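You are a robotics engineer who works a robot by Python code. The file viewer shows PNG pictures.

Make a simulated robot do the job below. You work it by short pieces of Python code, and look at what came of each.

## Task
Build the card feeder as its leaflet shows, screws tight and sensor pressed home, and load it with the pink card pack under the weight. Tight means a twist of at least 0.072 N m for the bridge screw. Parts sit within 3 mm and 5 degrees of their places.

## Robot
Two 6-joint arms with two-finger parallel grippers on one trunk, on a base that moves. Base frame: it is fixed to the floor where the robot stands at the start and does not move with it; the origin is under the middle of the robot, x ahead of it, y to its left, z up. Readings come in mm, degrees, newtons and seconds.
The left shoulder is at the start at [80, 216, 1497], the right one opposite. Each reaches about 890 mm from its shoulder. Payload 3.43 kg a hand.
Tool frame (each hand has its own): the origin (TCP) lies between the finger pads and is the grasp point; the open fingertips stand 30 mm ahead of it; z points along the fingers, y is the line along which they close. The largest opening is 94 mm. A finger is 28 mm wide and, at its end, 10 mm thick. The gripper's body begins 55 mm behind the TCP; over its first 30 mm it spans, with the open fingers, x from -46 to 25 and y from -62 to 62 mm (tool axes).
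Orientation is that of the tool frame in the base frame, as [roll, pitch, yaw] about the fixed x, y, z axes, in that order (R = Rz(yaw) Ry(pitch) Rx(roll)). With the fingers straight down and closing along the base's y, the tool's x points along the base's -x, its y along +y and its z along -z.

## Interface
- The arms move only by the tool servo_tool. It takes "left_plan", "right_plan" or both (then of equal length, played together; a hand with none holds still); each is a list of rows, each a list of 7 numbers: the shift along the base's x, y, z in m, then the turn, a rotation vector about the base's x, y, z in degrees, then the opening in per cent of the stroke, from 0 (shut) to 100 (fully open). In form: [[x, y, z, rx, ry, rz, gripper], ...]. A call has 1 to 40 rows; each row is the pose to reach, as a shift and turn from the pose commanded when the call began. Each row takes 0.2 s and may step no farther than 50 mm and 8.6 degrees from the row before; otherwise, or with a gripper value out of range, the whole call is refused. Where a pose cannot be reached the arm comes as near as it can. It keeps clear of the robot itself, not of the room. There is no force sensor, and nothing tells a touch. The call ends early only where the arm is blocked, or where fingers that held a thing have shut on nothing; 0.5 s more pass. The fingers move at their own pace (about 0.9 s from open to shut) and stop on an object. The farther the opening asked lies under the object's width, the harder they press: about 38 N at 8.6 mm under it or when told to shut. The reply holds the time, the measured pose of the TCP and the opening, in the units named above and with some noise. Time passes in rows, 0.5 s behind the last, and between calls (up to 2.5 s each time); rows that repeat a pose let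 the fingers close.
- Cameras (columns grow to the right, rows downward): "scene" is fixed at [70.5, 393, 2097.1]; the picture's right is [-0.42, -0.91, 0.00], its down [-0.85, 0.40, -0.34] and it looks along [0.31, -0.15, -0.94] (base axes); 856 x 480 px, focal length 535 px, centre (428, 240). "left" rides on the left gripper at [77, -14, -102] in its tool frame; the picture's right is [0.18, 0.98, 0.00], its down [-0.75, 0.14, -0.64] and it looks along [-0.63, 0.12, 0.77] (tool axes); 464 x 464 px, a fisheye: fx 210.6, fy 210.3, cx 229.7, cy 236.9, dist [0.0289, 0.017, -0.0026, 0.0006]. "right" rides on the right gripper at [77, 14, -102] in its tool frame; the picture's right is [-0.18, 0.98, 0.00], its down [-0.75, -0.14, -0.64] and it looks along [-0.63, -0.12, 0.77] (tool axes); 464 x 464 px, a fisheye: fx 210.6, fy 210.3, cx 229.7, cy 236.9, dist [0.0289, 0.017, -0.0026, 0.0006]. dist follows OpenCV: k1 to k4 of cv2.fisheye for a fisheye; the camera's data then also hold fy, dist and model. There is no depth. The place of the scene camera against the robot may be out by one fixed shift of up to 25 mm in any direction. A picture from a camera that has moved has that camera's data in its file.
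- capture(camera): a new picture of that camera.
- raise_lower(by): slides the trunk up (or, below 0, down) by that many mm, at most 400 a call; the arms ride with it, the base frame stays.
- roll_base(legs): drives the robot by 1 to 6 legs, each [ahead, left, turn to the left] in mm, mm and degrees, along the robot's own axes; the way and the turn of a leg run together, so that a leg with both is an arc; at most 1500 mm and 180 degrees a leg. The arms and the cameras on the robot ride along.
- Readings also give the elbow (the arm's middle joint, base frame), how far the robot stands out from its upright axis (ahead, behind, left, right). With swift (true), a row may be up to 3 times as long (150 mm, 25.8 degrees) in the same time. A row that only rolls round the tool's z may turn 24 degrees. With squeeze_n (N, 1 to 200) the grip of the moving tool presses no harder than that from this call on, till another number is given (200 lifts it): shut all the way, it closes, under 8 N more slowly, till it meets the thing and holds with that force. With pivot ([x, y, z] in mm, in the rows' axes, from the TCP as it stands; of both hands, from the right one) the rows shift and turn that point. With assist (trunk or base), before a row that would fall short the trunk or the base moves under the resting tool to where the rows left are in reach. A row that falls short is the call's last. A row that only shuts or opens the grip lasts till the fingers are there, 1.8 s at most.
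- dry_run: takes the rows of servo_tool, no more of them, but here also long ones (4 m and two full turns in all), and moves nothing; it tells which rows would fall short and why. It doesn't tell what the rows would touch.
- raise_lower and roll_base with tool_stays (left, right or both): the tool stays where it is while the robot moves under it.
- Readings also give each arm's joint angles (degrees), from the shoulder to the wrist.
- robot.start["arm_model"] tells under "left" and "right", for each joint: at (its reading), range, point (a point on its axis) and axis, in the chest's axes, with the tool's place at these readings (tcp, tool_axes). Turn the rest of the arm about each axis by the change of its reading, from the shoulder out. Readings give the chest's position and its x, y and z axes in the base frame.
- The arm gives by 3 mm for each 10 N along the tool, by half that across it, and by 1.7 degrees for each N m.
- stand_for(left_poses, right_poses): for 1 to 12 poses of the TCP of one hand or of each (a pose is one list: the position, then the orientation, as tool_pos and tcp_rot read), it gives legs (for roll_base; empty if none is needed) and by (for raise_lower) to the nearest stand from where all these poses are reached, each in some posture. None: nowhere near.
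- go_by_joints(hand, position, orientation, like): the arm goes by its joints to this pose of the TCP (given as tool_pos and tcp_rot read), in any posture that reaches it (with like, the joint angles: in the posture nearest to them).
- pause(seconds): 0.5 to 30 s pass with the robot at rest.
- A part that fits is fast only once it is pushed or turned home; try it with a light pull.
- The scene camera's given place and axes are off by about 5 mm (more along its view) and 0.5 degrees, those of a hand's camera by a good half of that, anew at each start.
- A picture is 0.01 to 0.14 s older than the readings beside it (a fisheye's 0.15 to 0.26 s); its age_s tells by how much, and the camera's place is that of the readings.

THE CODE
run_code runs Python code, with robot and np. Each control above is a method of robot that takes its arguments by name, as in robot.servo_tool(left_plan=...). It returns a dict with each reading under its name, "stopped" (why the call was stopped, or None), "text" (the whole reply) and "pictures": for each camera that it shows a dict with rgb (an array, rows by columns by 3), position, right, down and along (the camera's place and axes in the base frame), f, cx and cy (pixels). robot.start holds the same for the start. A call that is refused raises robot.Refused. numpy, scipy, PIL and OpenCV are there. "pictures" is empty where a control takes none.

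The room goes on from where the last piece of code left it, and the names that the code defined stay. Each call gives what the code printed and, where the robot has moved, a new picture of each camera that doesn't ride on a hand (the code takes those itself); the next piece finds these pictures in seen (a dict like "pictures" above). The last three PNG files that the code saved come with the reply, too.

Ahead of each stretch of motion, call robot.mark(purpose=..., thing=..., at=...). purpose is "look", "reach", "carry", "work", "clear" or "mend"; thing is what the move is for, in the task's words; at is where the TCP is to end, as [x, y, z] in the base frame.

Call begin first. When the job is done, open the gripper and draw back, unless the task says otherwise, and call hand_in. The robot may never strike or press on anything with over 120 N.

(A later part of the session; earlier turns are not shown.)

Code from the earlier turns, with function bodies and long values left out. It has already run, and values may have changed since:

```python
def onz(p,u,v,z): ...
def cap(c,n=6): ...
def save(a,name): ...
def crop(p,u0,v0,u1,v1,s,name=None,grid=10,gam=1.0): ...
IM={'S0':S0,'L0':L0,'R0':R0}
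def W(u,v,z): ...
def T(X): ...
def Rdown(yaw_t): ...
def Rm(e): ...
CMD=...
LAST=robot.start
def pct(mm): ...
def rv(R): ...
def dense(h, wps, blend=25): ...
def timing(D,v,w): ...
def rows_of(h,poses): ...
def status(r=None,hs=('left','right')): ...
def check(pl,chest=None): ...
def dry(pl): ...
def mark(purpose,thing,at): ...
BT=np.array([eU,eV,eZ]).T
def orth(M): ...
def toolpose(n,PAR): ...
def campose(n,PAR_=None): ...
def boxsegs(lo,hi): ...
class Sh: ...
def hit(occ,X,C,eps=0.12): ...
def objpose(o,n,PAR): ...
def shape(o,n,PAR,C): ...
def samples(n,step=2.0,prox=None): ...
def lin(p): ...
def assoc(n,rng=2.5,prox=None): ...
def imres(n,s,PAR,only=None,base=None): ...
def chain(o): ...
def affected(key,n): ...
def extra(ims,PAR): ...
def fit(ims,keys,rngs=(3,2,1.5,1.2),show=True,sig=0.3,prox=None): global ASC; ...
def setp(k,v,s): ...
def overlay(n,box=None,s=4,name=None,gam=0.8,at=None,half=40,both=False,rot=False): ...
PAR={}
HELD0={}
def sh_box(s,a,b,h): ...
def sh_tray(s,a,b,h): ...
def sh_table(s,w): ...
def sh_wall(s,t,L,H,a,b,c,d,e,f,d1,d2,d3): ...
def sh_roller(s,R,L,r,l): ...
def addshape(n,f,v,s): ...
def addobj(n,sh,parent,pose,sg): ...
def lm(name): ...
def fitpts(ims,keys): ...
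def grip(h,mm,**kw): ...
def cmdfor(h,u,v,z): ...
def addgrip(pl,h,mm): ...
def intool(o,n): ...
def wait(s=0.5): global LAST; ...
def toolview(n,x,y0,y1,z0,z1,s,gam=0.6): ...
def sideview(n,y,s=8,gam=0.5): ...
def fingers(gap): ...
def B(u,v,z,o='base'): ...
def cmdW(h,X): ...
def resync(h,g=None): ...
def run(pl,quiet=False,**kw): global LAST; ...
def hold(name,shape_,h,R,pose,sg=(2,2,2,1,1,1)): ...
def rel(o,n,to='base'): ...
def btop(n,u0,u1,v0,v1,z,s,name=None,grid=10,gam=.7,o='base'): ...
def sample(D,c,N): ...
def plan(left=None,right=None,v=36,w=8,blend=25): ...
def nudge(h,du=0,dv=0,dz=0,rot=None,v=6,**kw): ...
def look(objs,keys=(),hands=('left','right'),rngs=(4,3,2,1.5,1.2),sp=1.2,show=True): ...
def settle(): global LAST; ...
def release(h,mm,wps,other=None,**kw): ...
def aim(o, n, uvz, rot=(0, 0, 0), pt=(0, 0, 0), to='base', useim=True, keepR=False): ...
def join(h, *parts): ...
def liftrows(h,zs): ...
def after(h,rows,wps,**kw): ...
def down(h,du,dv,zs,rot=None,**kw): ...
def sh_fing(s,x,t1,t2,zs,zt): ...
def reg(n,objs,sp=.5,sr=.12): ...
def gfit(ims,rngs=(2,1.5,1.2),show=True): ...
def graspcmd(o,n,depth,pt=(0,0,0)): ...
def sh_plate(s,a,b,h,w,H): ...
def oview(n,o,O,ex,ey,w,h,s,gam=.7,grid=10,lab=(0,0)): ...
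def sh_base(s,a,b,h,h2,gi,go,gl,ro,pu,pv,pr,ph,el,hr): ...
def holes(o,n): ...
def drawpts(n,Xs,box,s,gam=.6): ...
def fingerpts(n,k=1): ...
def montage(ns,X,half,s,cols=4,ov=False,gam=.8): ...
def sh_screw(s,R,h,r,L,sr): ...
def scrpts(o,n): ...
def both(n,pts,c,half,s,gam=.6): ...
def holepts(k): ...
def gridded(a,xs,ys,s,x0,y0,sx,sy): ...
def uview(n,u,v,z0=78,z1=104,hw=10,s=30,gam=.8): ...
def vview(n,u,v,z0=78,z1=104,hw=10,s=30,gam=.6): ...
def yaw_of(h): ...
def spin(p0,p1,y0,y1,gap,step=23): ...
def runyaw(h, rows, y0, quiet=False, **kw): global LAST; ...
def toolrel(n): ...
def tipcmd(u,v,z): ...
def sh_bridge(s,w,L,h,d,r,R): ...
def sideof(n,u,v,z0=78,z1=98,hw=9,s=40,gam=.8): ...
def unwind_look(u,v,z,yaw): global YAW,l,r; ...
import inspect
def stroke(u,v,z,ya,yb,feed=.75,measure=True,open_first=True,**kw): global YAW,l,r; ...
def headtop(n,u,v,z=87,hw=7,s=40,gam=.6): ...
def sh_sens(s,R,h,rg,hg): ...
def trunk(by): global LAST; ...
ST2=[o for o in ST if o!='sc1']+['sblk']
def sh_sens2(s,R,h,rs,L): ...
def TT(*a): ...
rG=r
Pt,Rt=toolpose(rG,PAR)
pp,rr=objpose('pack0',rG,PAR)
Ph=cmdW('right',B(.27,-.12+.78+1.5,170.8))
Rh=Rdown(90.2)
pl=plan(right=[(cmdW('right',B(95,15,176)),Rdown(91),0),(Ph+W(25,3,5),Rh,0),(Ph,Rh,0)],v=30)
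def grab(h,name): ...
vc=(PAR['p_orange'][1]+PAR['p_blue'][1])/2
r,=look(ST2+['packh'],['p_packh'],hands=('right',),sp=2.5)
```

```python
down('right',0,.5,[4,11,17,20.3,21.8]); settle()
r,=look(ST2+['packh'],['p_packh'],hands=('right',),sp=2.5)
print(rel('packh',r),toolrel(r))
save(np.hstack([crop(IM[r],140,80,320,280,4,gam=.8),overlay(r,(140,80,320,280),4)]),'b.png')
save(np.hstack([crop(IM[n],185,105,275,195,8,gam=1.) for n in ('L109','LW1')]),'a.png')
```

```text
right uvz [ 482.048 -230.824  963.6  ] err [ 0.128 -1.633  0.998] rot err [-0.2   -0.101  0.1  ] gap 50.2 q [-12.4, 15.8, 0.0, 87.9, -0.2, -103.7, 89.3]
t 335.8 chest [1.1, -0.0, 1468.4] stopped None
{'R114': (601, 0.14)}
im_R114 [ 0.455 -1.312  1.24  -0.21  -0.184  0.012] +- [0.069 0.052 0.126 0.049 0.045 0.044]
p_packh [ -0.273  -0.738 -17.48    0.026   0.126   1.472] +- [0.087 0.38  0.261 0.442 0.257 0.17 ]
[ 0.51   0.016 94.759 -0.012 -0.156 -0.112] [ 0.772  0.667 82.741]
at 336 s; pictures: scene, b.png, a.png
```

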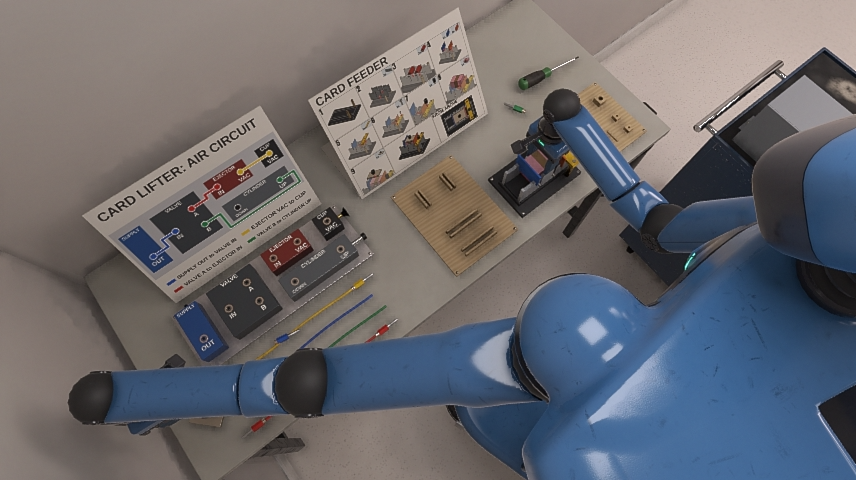

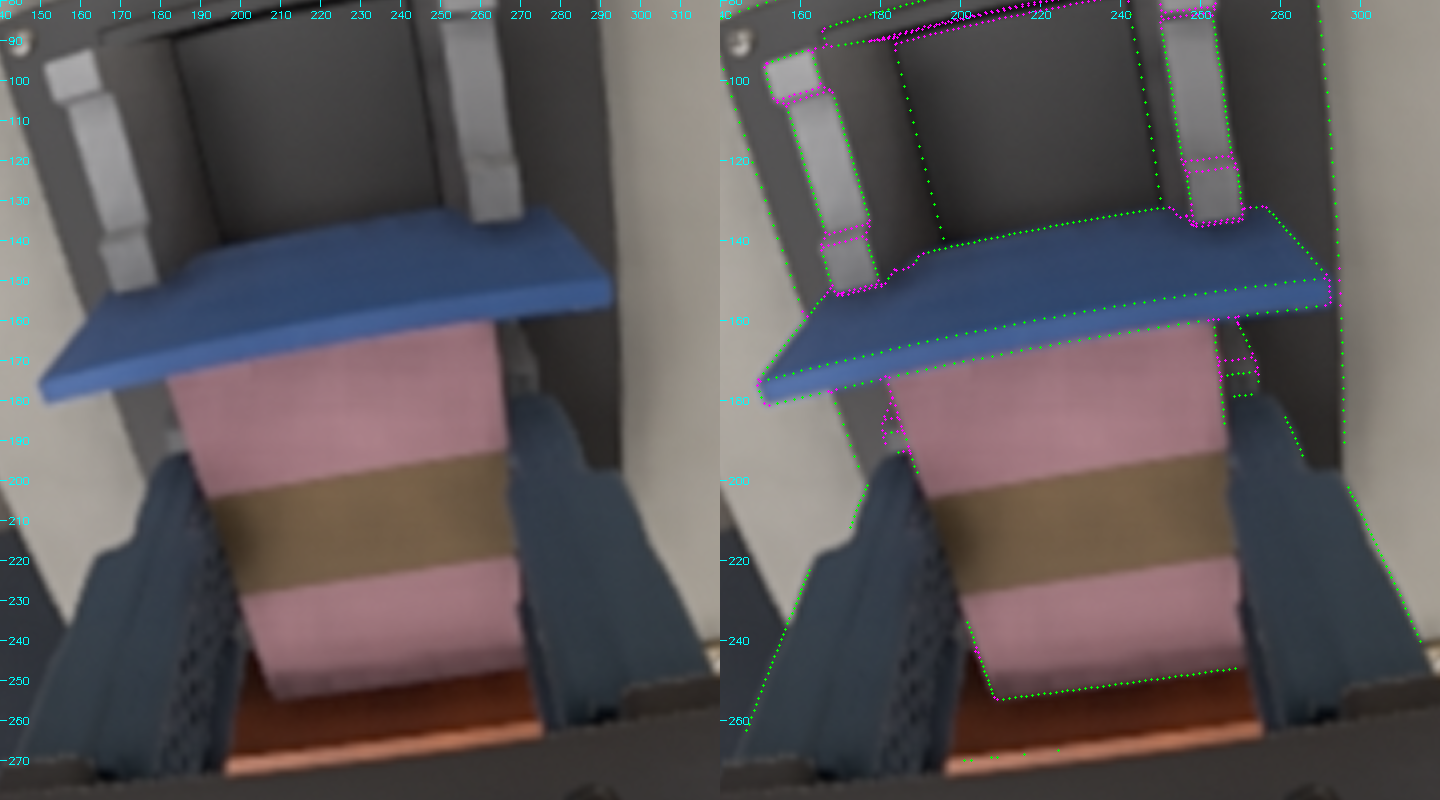

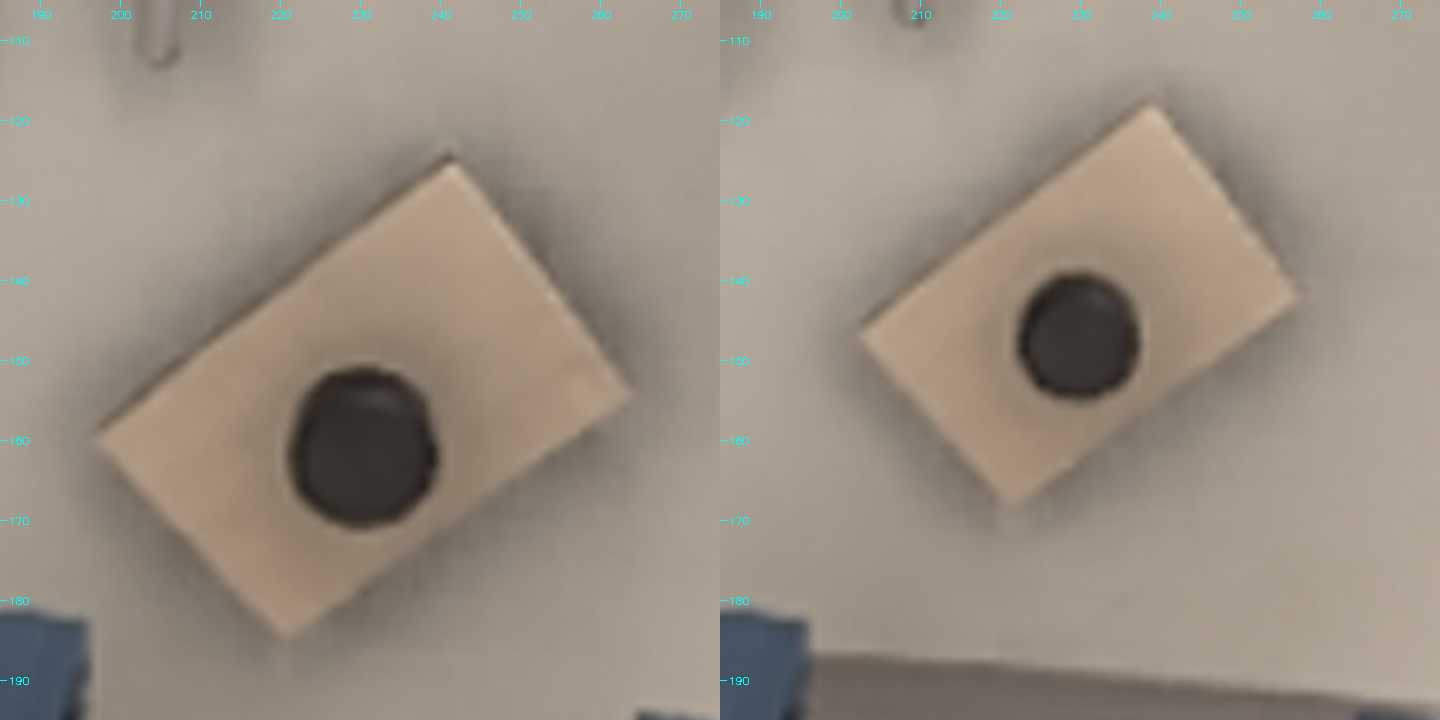

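```python
pf=rel('packh',r); addobj('pack','pack','base',[*pf[:3],0,0,0],[.6,1,1,1,1,1]); ST2.append('pack')
q=campose('L109'); C=np.array([T(onz(q,*p,857)) for p in [(241,124.5),(264,154.5),(220.5,185.5),(196.5,160)]]); print(C,C.mean(0))
d=(C[2]+C[3]-C[0]-C[1])/2; angw=np.degrees(np.arctan2(-d[0],d[1])); print(np.linalg.norm(d),np.linalg.norm(C[0]-C[1]),angw)
def sh_wt(s,a,b,t,R,h): s.box([-a/2,-b/2,-h-t],[a/2,b/2,-h]); s.cyl([0,0,0],R,-h,0)
addshape('wt',sh_wt,[48,73,6,11,22],[2,2,.3,1,4]); addobj('wt0','wt','tab',[*C.mean(0)[:2],28,0,0,angw],[2,2,3,.01,.01,2])
for n in ('L109','LW1'): reg(n,['wt0'],.5,.1)
fit(['L109','LW1'],['p_wt0','s_wt','im_L109','im_LW1'],(4,3,2,1.5,1.2))
save(np.hstack([overlay(n,(185,105,275,195),8) for n in ('L109','LW1')]),'a.png')
print(intool('wt0','LW1')[0])
p0,R0,_=CMD['right']; keep=list(CMD['right']); CMD['right'][2]=pct(60)
pl=plan(right=[(p0+[0,0,52],R0,60),(W(560,-300,1050),Rdown(125),50),(W(590,-440,1112),Rdown(180),40)],blend=15)
CMD['right']=keep; pl['right'].insert(0,(p0,R0,pct(60))); check(pl); dry(pl)
print([np.round(T(x[0]-B(0,0,29.5))).tolist()+[round(x[2])] for x in pl['right']])
```

```text
[[478.51  692.147 857.   ]
 [444.985 726.712 857.   ]
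 [496.099 776.71  857.   ]
 [529.555 742.5   857.   ]] [487.287 734.517 857.   ]
71.60080107446126 48.152657148380406 -45.511745386664664
{'L109': (172, 0.18), 'LW1': (151, 0.16)}
p_wt0 [486.104 735.508  28.294   0.     -0.    -45.996] +- [0.393 0.793 2.298 0.01  0.01  0.248]
s_wt [45.785 72.198  5.965  9.618 24.469] +- [0.786 0.659 0.299 0.2   1.247]
im_L109 [ 0.429 -0.057 -0.101  0.104  0.068 -0.001] +- [0.338 0.345 0.397 0.069 0.068 0.072]
im_LW1 [0.198 0.074 0.231 0.151 0.114 0.011] +- [0.337 0.341 0.403 0.066 0.065 0.072]
[ -7.231   4.627 200.367]
right 17 rows; worst 0.0 qmin [ -13.   16.    0.   64.    0. -112.  -21.] qmax [   8.   46.    0.   93.    0. -103.   90.]
every row is in reach
[[0.0, 3.0, 82.0, 64], [0.0, 3.0, 95.0, 64], [0.0, 3.0, 121.0, 64], [12.0, -8.0, 140.0, 62], [29.0, -23.0, 147.0, 60], [46.0, -39.0, 155.0, 58], [64.0, -55.0, 163.0, 55], [78.0, -72.0, 171.0, 53], [83.0, -91.0, 180.0, 51], [87.0, -110.0, 189.0, 50], [92.0, -130.0, 197.0, 48], [96.0, -150.0, 206.0, 47], [100.0, -169.0, 215.0, 45], [104.0, -189.0, 223.0, 44], [107.0, -203.0, 230.0, 43], [108.0, -208.0, 232.0, 43], [108.0, -208.0, 232.0, 43]]
at 336 s; pictures: scene, a.png
```

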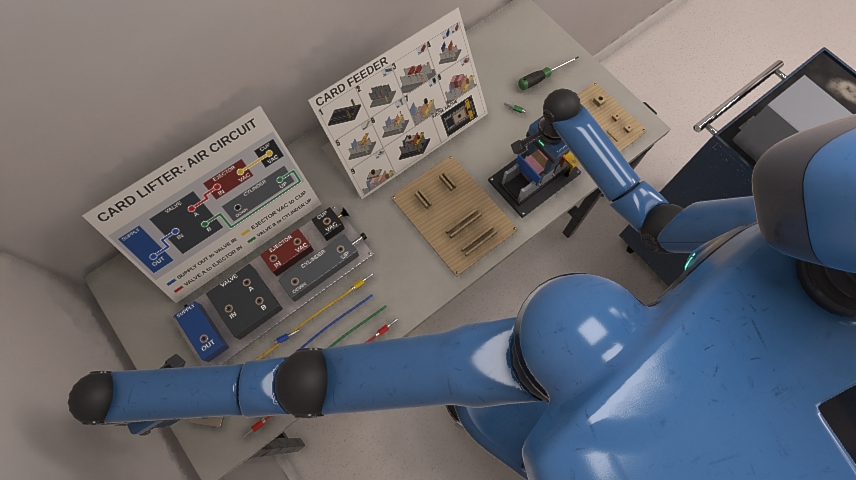

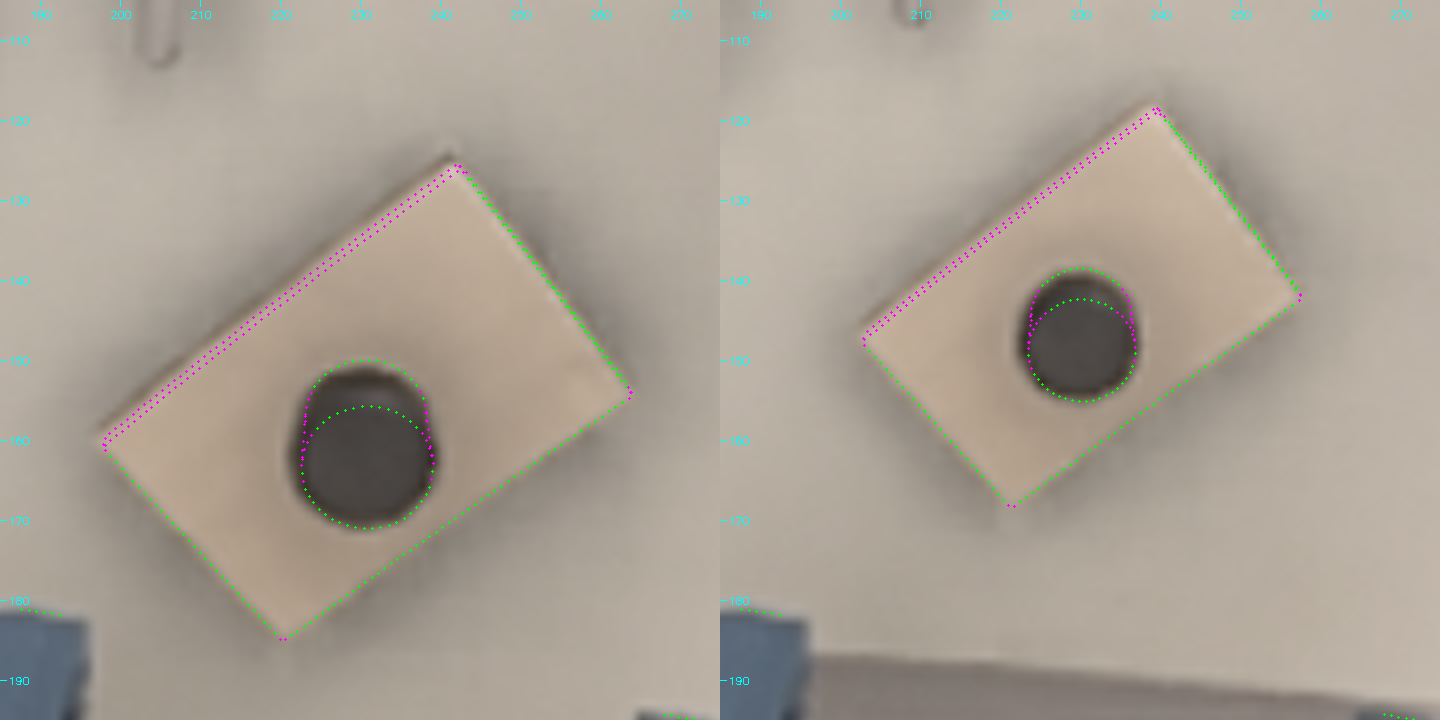

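```python
Pl=cmdW('left',W(486.6,734.8,0)); Pl[2]=CMD['left'][0][2]
D=dense('left',[(Pl,CMD['left'][1],45)],5); pl['left']=[tuple(CMD['left'])]+sample(D,timing(D,36,8),len(pl['right'])-1)
dry(pl)
mark('clear','pink card pack',pl['right'][-1][0]); run(pl)
mark('reach','weight',Pl-[0,0,188]); trunk(-175); settle(); status()
r,=look(ST2,['p_pack'],hands=('right',),sp=2)
grab('left','LW2'); reg('LW2',['wt0'],.7,.1)
save(np.hstack([crop(IM['LW2'],160,120,300,250,5,gam=.8),overlay('LW2',(160,120,300,250),5)]),'a.png')
save(np.hstack([crop(IM['LW2'],0,0,464,340,2,grid=20,gam=.8),overlay(r,(0,0,464,340),2)]),'b.png')
```

```text
every row is in reach
right uvz [ 590.224 -444.022 1111.2  ] err [ 0.224 -4.022 -0.8  ] rot err [0.2 0.  0.1] gap 41.2 q [8.4, 46.3, 0.0, 63.3, 0.2, -109.7, -21.1]
left uvz [ 486.254  733.956 1079.   ] err [ 0.709 -1.022  0.   ] rot err [ 0.1   -0.009  0.   ] gap 45.7 q [69.0, 60.1, 0.0, 30.2, -0.1, -90.2, 28.9]
t 340.4 chest [0.9, -0.0, 1468.4] stopped None
chest 1468.4 -> 1293.4
left uvz [487.666 734.765 906.1  ] err [ 2.122 -0.213  2.1  ] rot err [0.108 0.091 0.   ] gap 45.7 q [68.9, 60.2, 0.0, 29.9, -0.1, -90.0, 28.9]
right uvz [ 590.314 -442.709  937.2  ] err [ 0.314 -2.709  0.2  ] rot err [ 0.1 -0.1  0. ] gap 41.2 q [8.4, 46.2, 0.0, 63.4, 0.2, -109.6, -21.0]
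t 343.7 chest [0.3, 1.1, 1293.4] stopped None
{'R115': (540, 0.13)}
im_R115 [-0.066 -1.815  0.469  0.217 -0.064 -0.089] +- [0.084 0.134 0.109 0.062 0.052 0.023]
p_pack [ 0.51   0.016 94.759  0.     0.     0.   ] +- [0.6 1.  1.  1.  1.  1. ]
at 344 s; pictures: scene, a.png, b.png
```

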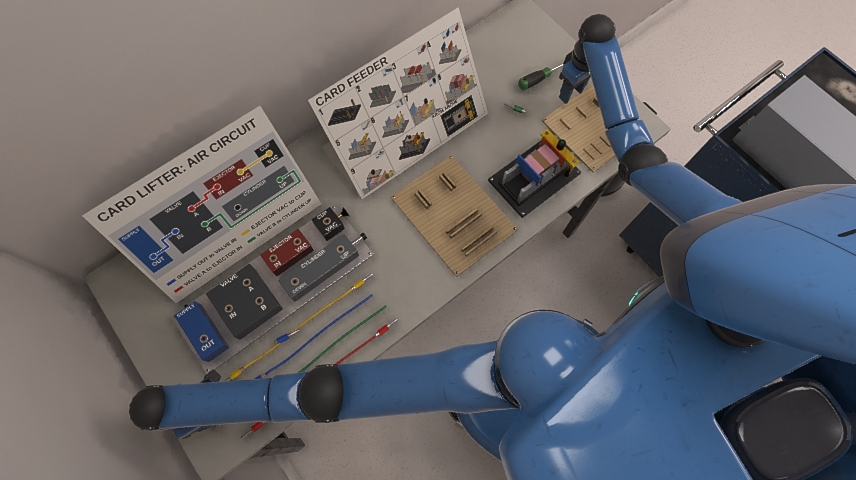

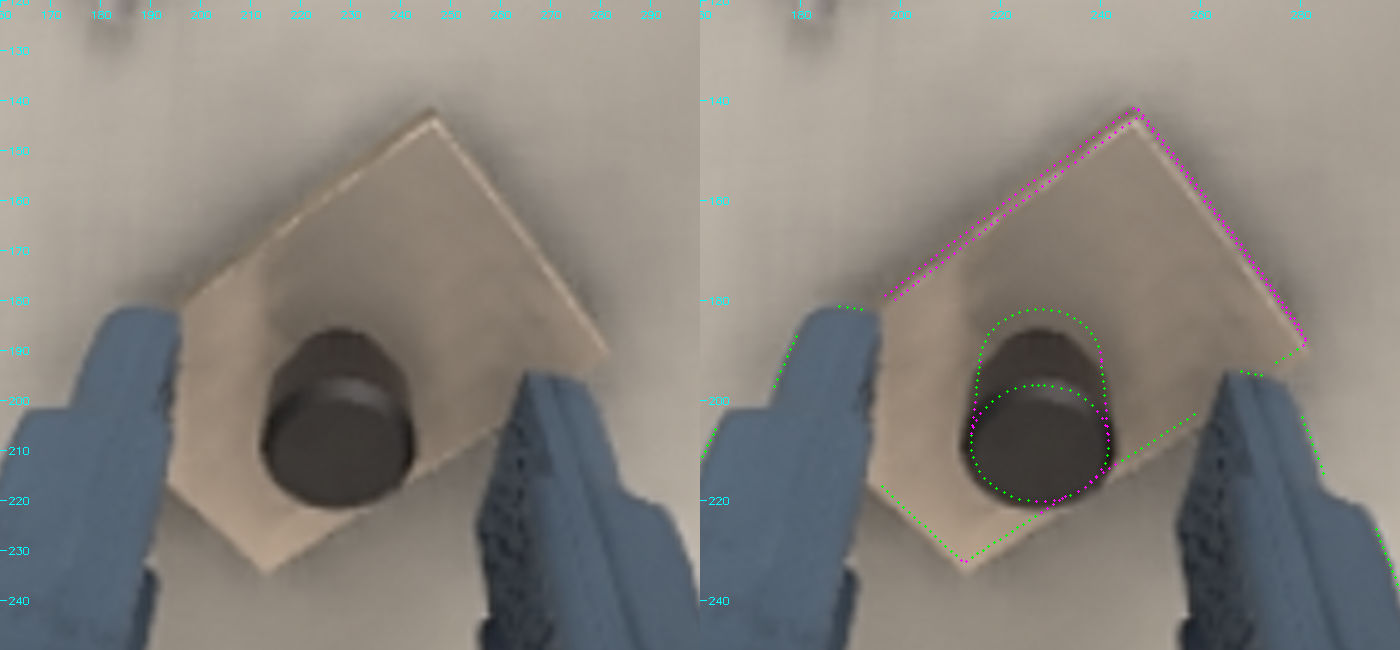

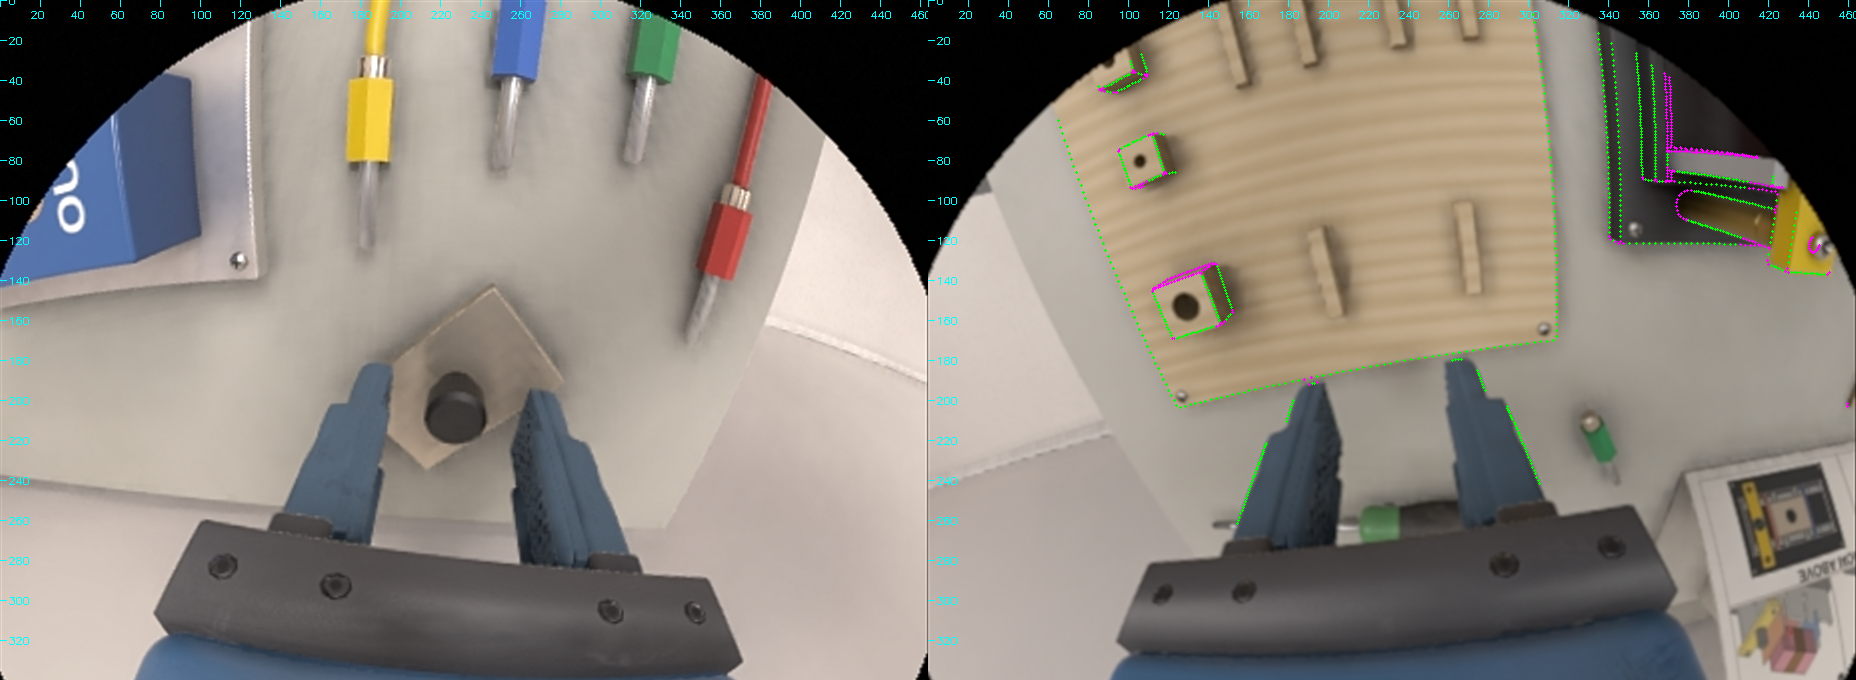

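```python
def sh_wt(s,a,b,t,R,z0,z1,rn):
    s.box([-a/2,-b/2,0],[a/2,b/2,t]); s.cyl([0,0,0],R,z0,z1); s.cyl([0,0,0],rn,t,z0,use=(True,None,True))
addshape('wt',sh_wt,[47.5,72.5,5,10.8,15,28,7],[1,1,1.5,.5,3,2,1.5]); addobj('wt0','wt','tab',[486.6,735,0,0,0,-46],[2,2,.5,.01,.01,2])
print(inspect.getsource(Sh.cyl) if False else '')
fit(['L109','LW1','LW2'],['p_wt0','s_wt','im_L109','im_LW1','im_LW2'],(3,2,1.5,1.2))
save(np.hstack([overlay('L109',(185,105,275,195),7),overlay('LW2',(165,125,291,251),5)]),'a.png')
print(intool('wt0','LW2')[0])
```

```text
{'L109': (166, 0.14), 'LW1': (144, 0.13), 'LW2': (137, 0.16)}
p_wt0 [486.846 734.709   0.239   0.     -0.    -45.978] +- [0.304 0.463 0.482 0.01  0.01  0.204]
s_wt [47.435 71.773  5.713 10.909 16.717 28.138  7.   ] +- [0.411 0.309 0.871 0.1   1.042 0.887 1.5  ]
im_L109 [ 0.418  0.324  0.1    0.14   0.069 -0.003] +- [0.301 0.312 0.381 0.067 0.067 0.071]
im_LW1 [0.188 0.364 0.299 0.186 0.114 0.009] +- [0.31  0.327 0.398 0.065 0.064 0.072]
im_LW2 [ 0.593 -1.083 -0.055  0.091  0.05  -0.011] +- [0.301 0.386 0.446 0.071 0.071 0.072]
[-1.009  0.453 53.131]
at 344 s; pictures: a.png
```

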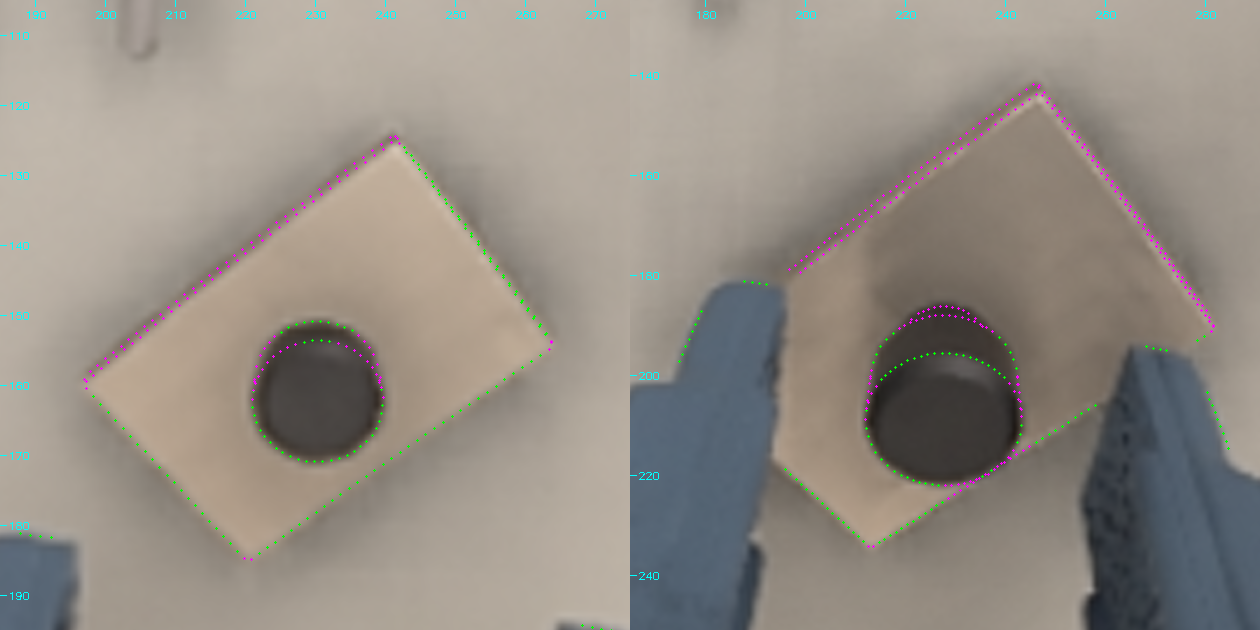

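```python
Pg=graspcmd('wt0','LW2',41.4); p0,R0,g0=CMD['left']; print(T(Pg-p0))
assert np.linalg.norm((Pg-p0)[:2])<3 and -14<(Pg-p0)[2]<-9
pl=addgrip(plan(left=[(Pg,R0,36)],v=8),'left',0); check(pl); dry(pl)
mark('reach','weight',Pg); run(pl,squeeze_n=200); settle()
grab('left','LW3'); reg('LW3',['wt0'],.7,.1)
fit(['LW3'],['im_LW3'],(3,2,1.5,1.2)); print(intool('wt0','LW3')[0])
save(np.hstack([crop(IM['LW3'],160,120,300,260,5,gam=.8),overlay('LW3',(160,120,300,260),5)]),'a.png')
print('supply block top',TT(('L109',140,58),('LW2',53,38)) , TT(('L109',141,111),('LW2',66,131)))
```

```text
[ -0.347   0.992 -11.732]
left 4 rows; worst 0.0 qmin [ 69.  60.   0.  26.  -0. -89.  29.] qmax [ 69.  61.   0.  28.  -0. -87.  29.]
every row is in reach
left uvz [486.064 735.843 892.2  ] err [ 0.867 -0.126 -0.068] rot err [ 0.1   -0.009  0.   ] gap 20.9 q [69.1, 62.0, 0.0, 24.0, -0.1, -85.9, 28.7]
t 345.3 chest [0.2, 1.1, 1293.3] stopped None
{'LW3': (108, 0.21)}
im_LW3 [ 0.798 -0.574 -0.698  0.097  0.007 -0.009] +- [0.133 0.261 0.351 0.07  0.07  0.07 ]
[ 0.492  0.208 40.757]
supply block top (array([583.685, 623.521, 899.274]), [[-0.6, 1.7], [0.2, -0.9]]) (array([583.562, 675.582, 897.944]), [[-0.0, -0.0], [0.0, 0.0]])
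at 346 s; pictures: scene, a.png
```

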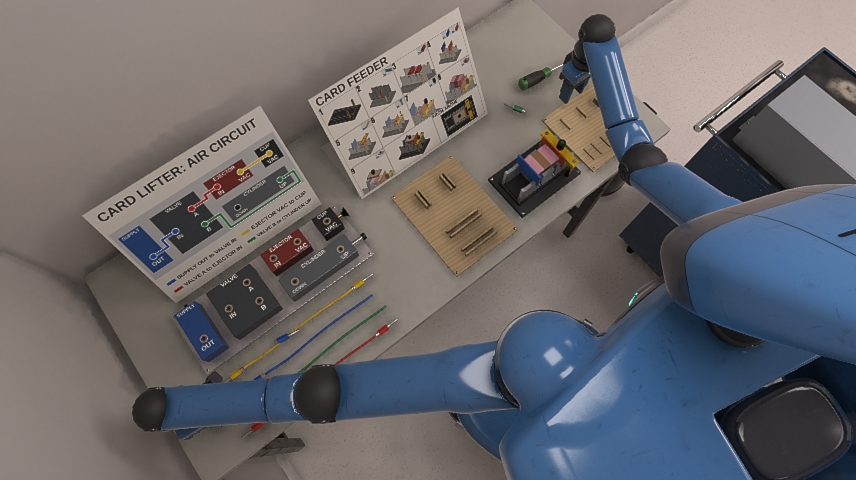

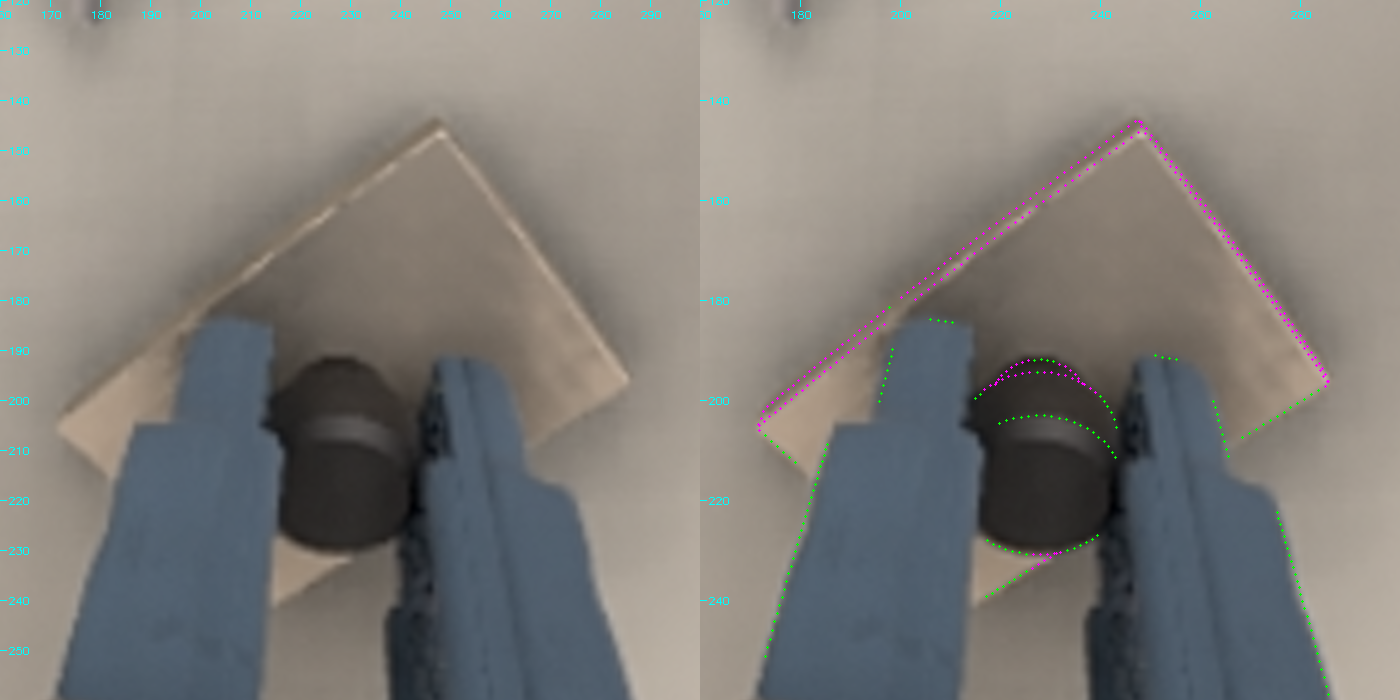

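```python
Pt,Rt=toolpose('LW3',PAR); pp,rr=objpose('wt0','LW3',PAR)
HELD0['wth']=Rt.T@rr; addobj('wth','wt','left',[*(rr.T@(pp-Pt)),0,0,0],(.6,.6,.6,.7,.7,.7))
print(intool('wth','LW3')[0])
Ph=cmdW('left',B(.3,0,114+40.8)); Rh=Rdown(265-133.75)
mark('carry','weight',Ph-[0,0,19.3])
trunk(135)
pl=plan(left=[(W(615,450,1000),Rdown(226),0),(W(620,150,1000),Rdown(184),0),(Ph+W(35,95,16),Rdown(137),0),(Ph+W(5,14,12),Rh,0),(Ph,Rh,0)],blend=80,v=40)
check(pl); dry(pl); print([np.round(T(x[0]-B(0,0,40.8))).tolist() for x in pl['left']], LAST['left_finger_gap'])
grab('left','LW4'); reg('LW4',['wth'],.7,.1)
save(np.hstack([crop(IM['LW4'],160,120,300,260,4,gam=.8),overlay('LW4',(160,120,300,260),4)]),'a.png')
```

```text
[ 0.492  0.208 40.757]
chest 1293.3 -> 1430.2
left 29 rows; worst 2.7 qmin [ -37.   23.    0.   33.   -0. -115.   -2.] qmax [ 68.  57.   0.  92.   0. -90.  28.]
left hand would fall short: row 20, 21, 22 (row 20: joint 5 at its end (1 is at the shoulder); short by 10.0 mm and 2.0 degrees; another posture of the arm reaches the last pose; with assist the robot looks for a place from which the rows are in reach)
[[9.0, 955.0, 135.0], [21.0, 929.0, 132.0], [37.0, 893.0, 129.0], [53.0, 858.0, 125.0], [70.0, 822.0, 122.0], [86.0, 786.0, 118.0], [102.0, 751.0, 115.0], [116.0, 714.0, 112.0], [126.0, 677.0, 110.0], [132.0, 638.0, 109.0], [135.0, 599.0, 109.0], [135.0, 560.0, 109.0], [136.0, 521.0, 109.0], [137.0, 481.0, 109.0], [137.0, 442.0, 109.0], [134.0, 403.0, 109.0], [128.0, 364.0, 111.0], [118.0, 327.0, 113.0], [105.0, 290.0, 115.0], [91.0, 253.0, 118.0], [78.0, 216.0, 121.0], [65.0, 179.0, 124.0], [51.0, 143.0, 126.0], [38.0, 106.0, 128.0], [25.0, 69.0, 128.0], [11.0, 32.0, 127.0], [2.0, 8.0, 120.0], [-1.0, 1.0, 114.0], [-1.0, 0.0, 114.0]] 20.9
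at 348 s; pictures: scene, a.png
```

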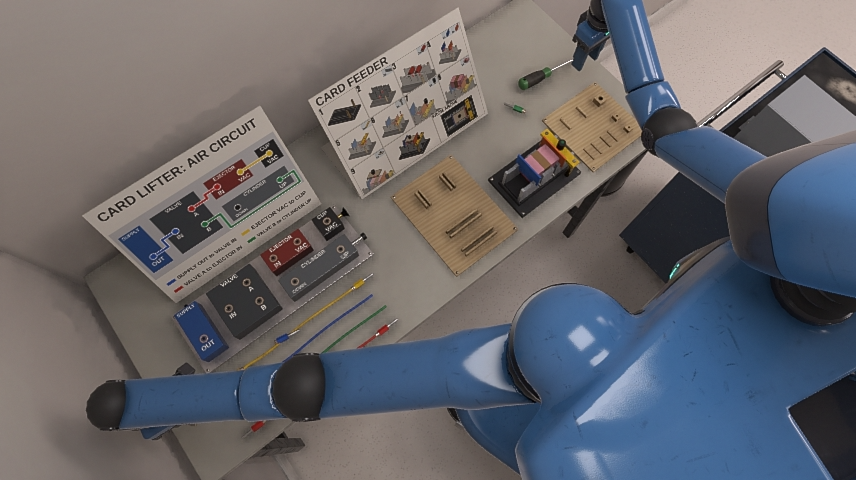

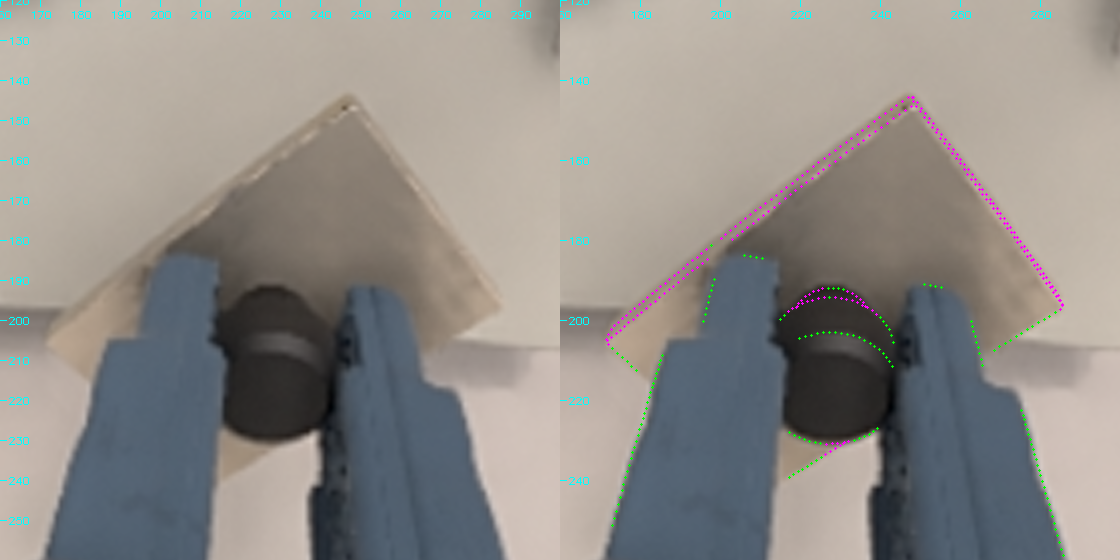

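```python
pl=plan(left=[(W(618,440,1000),Rdown(224),0),(W(620,30,998),Rdown(168),0),(Ph+W(55,100,14),Rdown(140),0),(Ph+W(8,14,12),Rh,0),(Ph,Rh,0)],blend=80,v=40)
check(pl); t=robot.dry_run(left_plan=rows_of('left',pl['left']))['text']; print(t); print([np.round(T(x[0]-B(0,0,40.8))).tolist() for x in pl['left']][-9:])
assert 'every row' in t
run(pl); settle()
l,r=look(ST2+['wth'],['p_wth','p_pack'],sp=2.5,rngs=(6,4,3,2,1.5,1.2))
print(rel('wth',l))
save(np.vstack([montage([l,r],B(0,0,105),70,4.5,cols=2,ov=o,gam=.8) for o in (False,True)]),'b.png')
```

```text
left 29 rows; worst 0.0 qmin [ -37.   25.    0.   33.   -0. -113.   -2.] qmax [ 68.  57.   0.  88.   0. -90.  28.]
every row is in reach
[[108.0, 205.0, 114.0], [90.0, 170.0, 119.0], [72.0, 135.0, 123.0], [54.0, 100.0, 126.0], [35.0, 65.0, 127.0], [16.0, 31.0, 126.0], [3.0, 7.0, 120.0], [-1.0, 1.0, 114.0], [-1.0, 0.0, 114.0]]
left uvz [ 482.501 -231.541 1005.5  ] err [1.509 0.152 0.126] rot err [ 0.066 -0.075  0.15 ] gap 20.9 q [-37.3, 35.2, 0.0, 71.6, -0.1, -106.8, 1.4]
t 354.3 chest [1.4, -0.8, 1430.6] stopped None
{'L116': (889, 0.13), 'R116': (606, 0.22)}
im_L116 [ 0.65   0.17   0.09   0.008 -0.187  0.163] +- [0.084 0.054 0.083 0.028 0.043 0.02 ]
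im_R116 [ 0.08  -2.168  0.692  0.246 -0.095 -0.131] +- [0.227 0.22  0.185 0.055 0.058 0.032]
p_wth [  0.302  -0.66  -40.636   0.213   0.039   0.096] +- [0.16  0.24  0.189 0.52  0.328 0.358]
p_pack [ 0.957 -0.219 94.397  0.408 -0.14  -0.162] +- [0.195 0.12  0.712 0.786 0.952 0.277]
[   0.727    0.874  114.254    0.238   -0.226 -179.728]
at 355 s; pictures: scene, b.png
```

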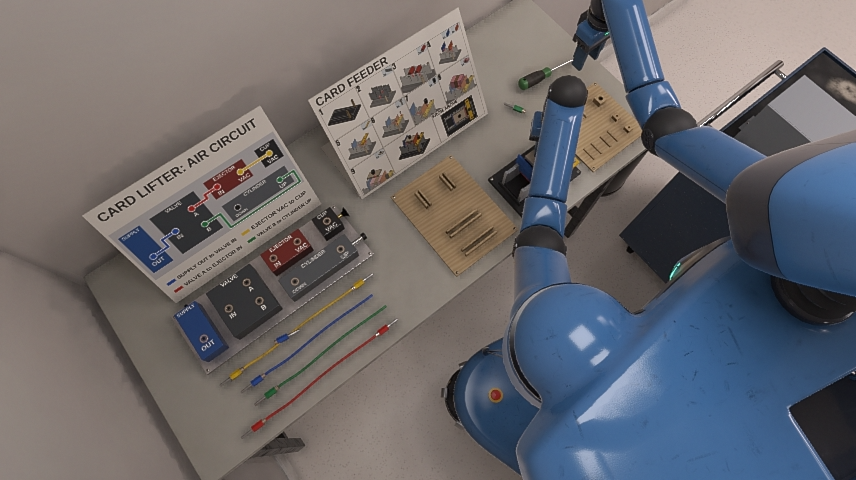

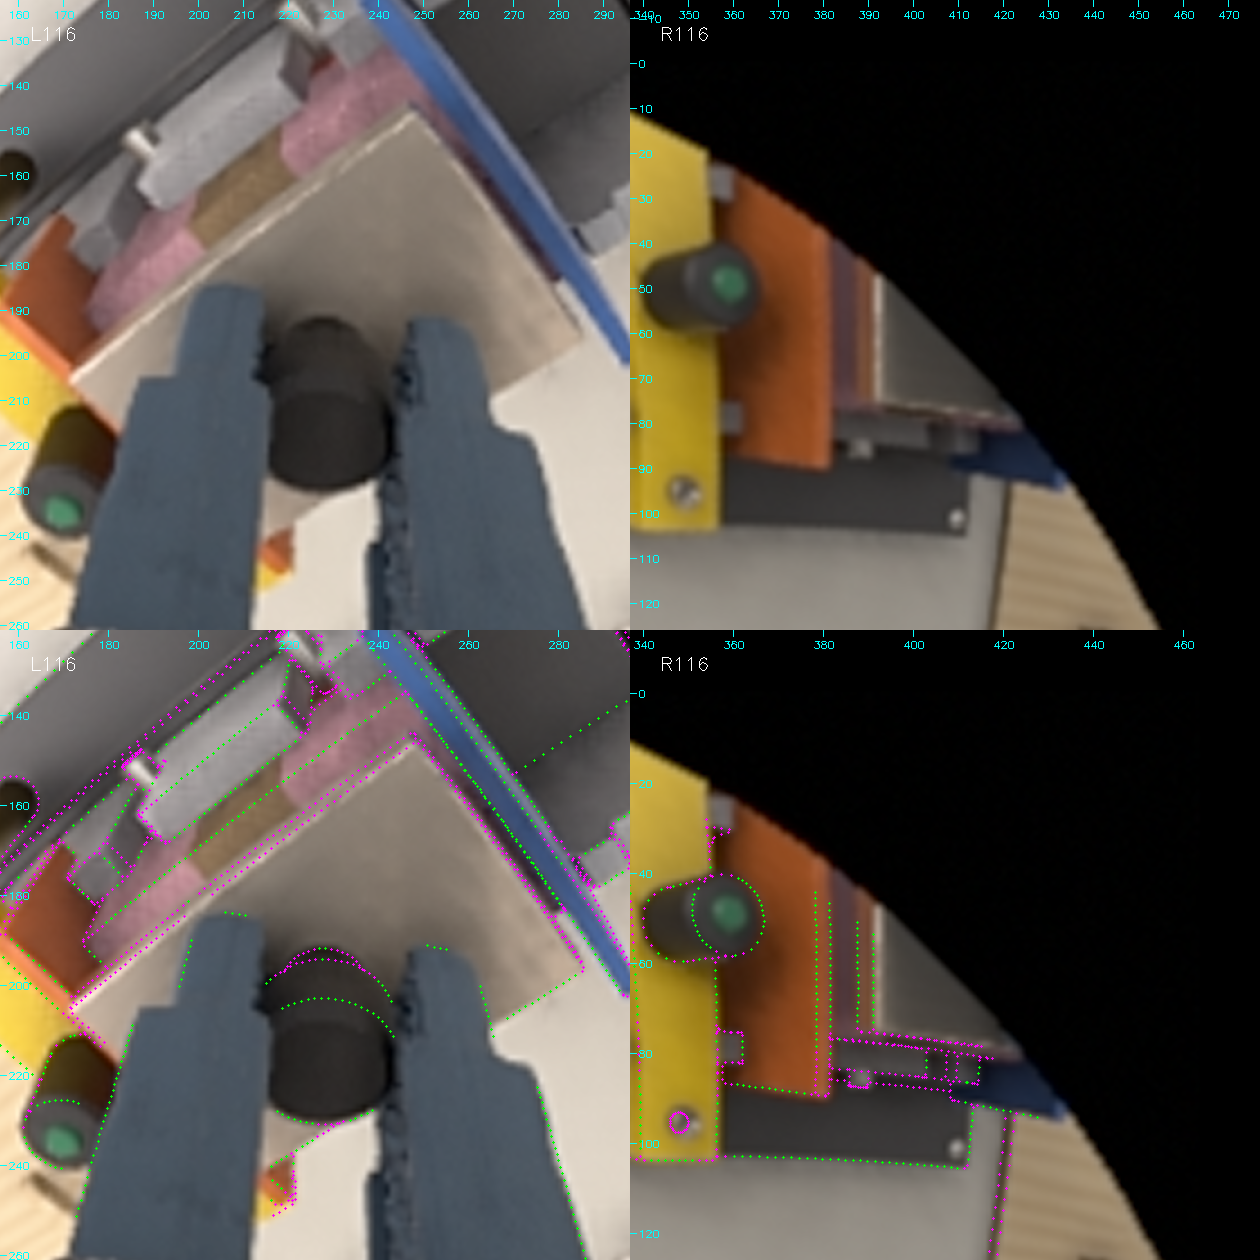

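```python
down('left',-.45,-.9,[3,9,15,18.6,20.2],rot=[0,0,-.25]); settle()
l,r=look(ST2+['wth'],['p_wth','p_pack'],sp=2.5)
print(rel('wth',l))
save(np.hstack([crop(IM[l],130,100,310,280,4,gam=.8),overlay(l,(130,100,310,280),4)]),'b.png')
```

```text
left uvz [ 481.23  -232.177  987.5  ] err [0.688 0.416 2.326] rot err [-0.15  -0.132  0.4  ] gap 20.9 q [-37.3, 34.7, 0.0, 69.2, 0.0, -103.7, 1.5]
t 356.0 chest [-0.6, 0.5, 1429.6] stopped None
{'L117': (967, 0.16), 'R117': (577, 0.21)}
im_L117 [ 0.26   0.298  2.195 -0.15  -0.201  0.384] +- [0.07  0.048 0.073 0.026 0.042 0.019]
im_R117 [-0.344 -2.154  0.798  0.241 -0.112 -0.149] +- [0.227 0.217 0.185 0.054 0.057 0.032]
p_wth [  0.428  -0.43  -40.571  -0.021   0.418   0.327] +- [0.152 0.109 0.238 0.32  0.318 0.232]
p_pack [ 1.116 -0.017 95.912  0.609 -0.755 -0.399] +- [0.182 0.22  0.607 0.871 0.589 0.432]
[  -0.233   -0.235   96.222    0.852   -0.107 -179.523]
at 357 s; pictures: scene, b.png
```

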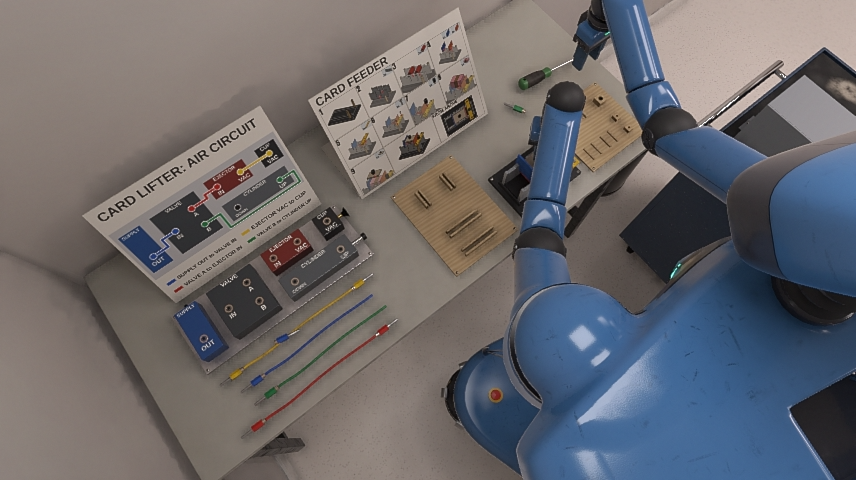

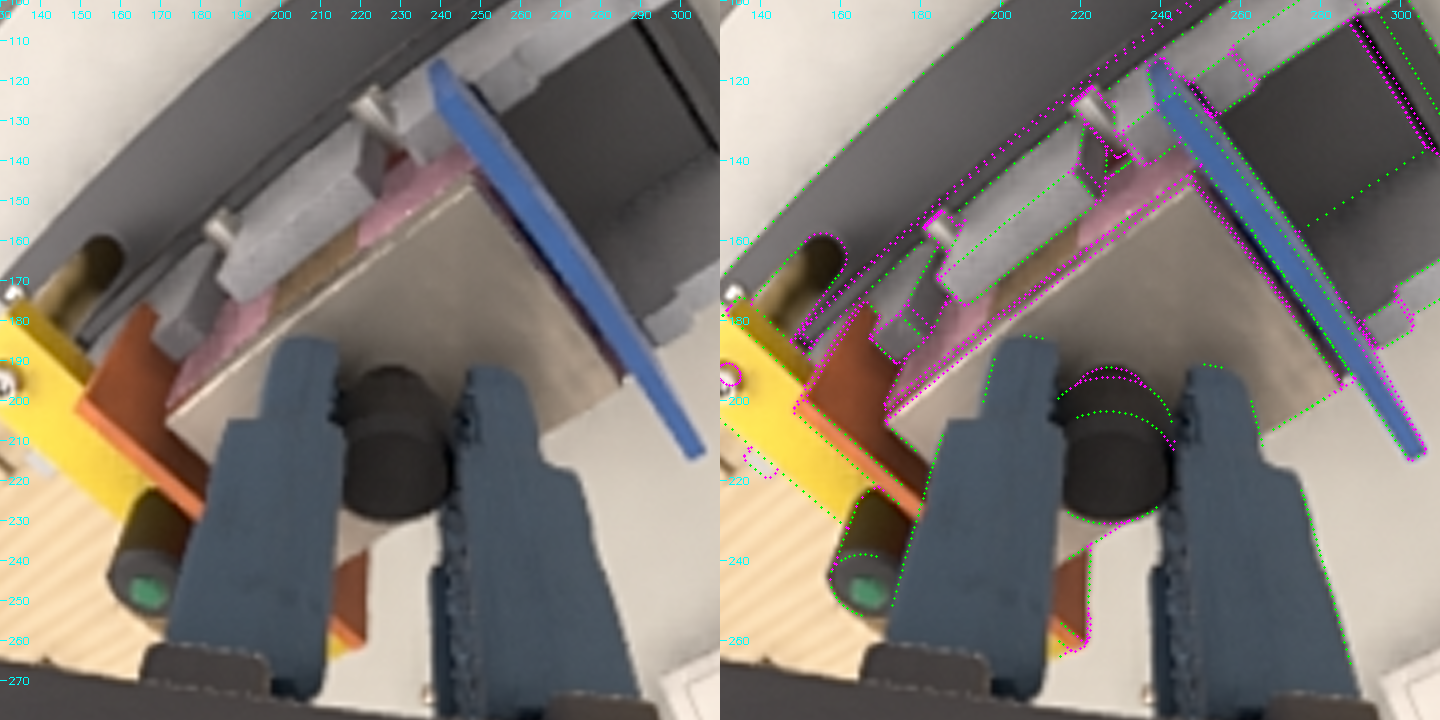

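```python
wf_=rel('wth',l); addobj('wt','wt','base',[wf_[0],wf_[1],95.3,0,0,.4],[1.5,1.5,1.5,1.5,1.5,2]); ST2.append('wt')
p0,R0,_=CMD['left']; keep=list(CMD['left']); CMD['left'][2]=pct(33)
pl=plan(left=[(p0+[0,0,48],R0,34),(W(580,-100,1045),Rdown(140),45)],blend=15)
CMD['left']=keep; pl['left'].insert(0,(p0,R0,pct(33))); check(pl)
t=robot.dry_run(left_plan=rows_of('left',pl['left']))['text']; print(t); assert 'every row' in t
print([np.round(T(x[0]-B(0,0,29.5))).tolist() for x in pl['left']])
mark('clear','weight',pl['left'][-1][0]); run(pl); settle()
KEEP={k:PAR[k].copy() for k in PAR}
l,r=look(ST2,['p_wt','p_pack','p_blue','p_orange','p_bridge','p_sens','p_wf','p_wn'],sp=2.5)
save(np.hstack([crop(IM[l],0,80,230,310,3.5,gam=.8,grid=20),overlay(l,(0,80,230,310),3.5)]),'a.png')
save(np.hstack([crop(IM[r],290,0,464,140,4.5,gam=.7,grid=20),overlay(r,(290,0,464,140),4.5)]),'b.png')
S=cap('scene',8); save(crop(S,470,110,600,230,8,gam=.7),'c.png')
```

```text
left 10 rows; worst 0.0 qmin [ -37.   34.    0.   68.    0. -114.   -7.] qmax [ -20.   36.    0.   80.    0. -103.    1.]
every row is in reach
[[-1.0, -1.0, 105.0], [-1.0, -1.0, 117.0], [-1.0, -0.0, 143.0], [16.0, 23.0, 155.0], [37.0, 50.0, 158.0], [58.0, 78.0, 160.0], [78.0, 105.0, 162.0], [93.0, 125.0, 164.0], [98.0, 131.0, 165.0], [98.0, 132.0, 165.0]]
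left uvz [ 579.275 -100.511 1044.3  ] err [-0.725 -0.511 -0.7  ] rot err [-0.218  0.052  0.2  ] gap 45.9 q [-20.0, 34.6, 0.0, 79.9, 0.3, -114.4, -6.9]
t 359.3 chest [-0.3, 0.5, 1429.5] stopped None
{'L118': (999, 0.11), 'R118': (634, 0.15)}
im_L118 [-0.828 -0.767 -0.348 -0.196 -0.089  0.167] +- [0.201 0.149 0.158 0.028 0.052 0.026]
im_R118 [ 0.023 -1.559  1.329  0.217 -0.089 -0.107] +- [0.241 0.248 0.239 0.056 0.059 0.032]
p_wt [-0.911 -1.264 95.75  -0.247  0.592 -0.59 ] +- [0.136 0.543 0.541 0.28  0.388 0.228]
p_pack [ 0.922  0.041 94.715  0.026 -0.111  0.382] +- [0.326 0.998 0.997 0.999 0.75  0.519]
p_blue [  1.091  41.091 109.628   0.25   -0.008  -0.07 ] +- [0.184 0.353 0.491 0.203 0.261 0.269]
p_orange [  1.147 -40.605 109.181   1.418  -0.018   0.078] +- [0.177 0.517 0.728 1.539 0.274 0.435]
p_bridge [ -0.037 -65.537  84.252  -0.006  -0.03   89.649] +- [0.144 0.139 0.159 0.099 0.084 0.123]
p_sens [  0.077 -65.512 107.963  -0.025  -0.023  -0.   ] +- [0.177 0.24  0.241 0.294 0.289 0.01 ]
p_wf [30.678  0.104 79.721  0.01  -0.464  0.197] +- [0.131 0.16  0.256 0.095 0.304 0.081]
p_wn [-29.794   0.189  79.566   0.001   0.293   0.041] +- [0.154 0.172 0.321 0.099 0.382 0.093]
at 360 s; pictures: scene, a.png, b.png, c.png
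```

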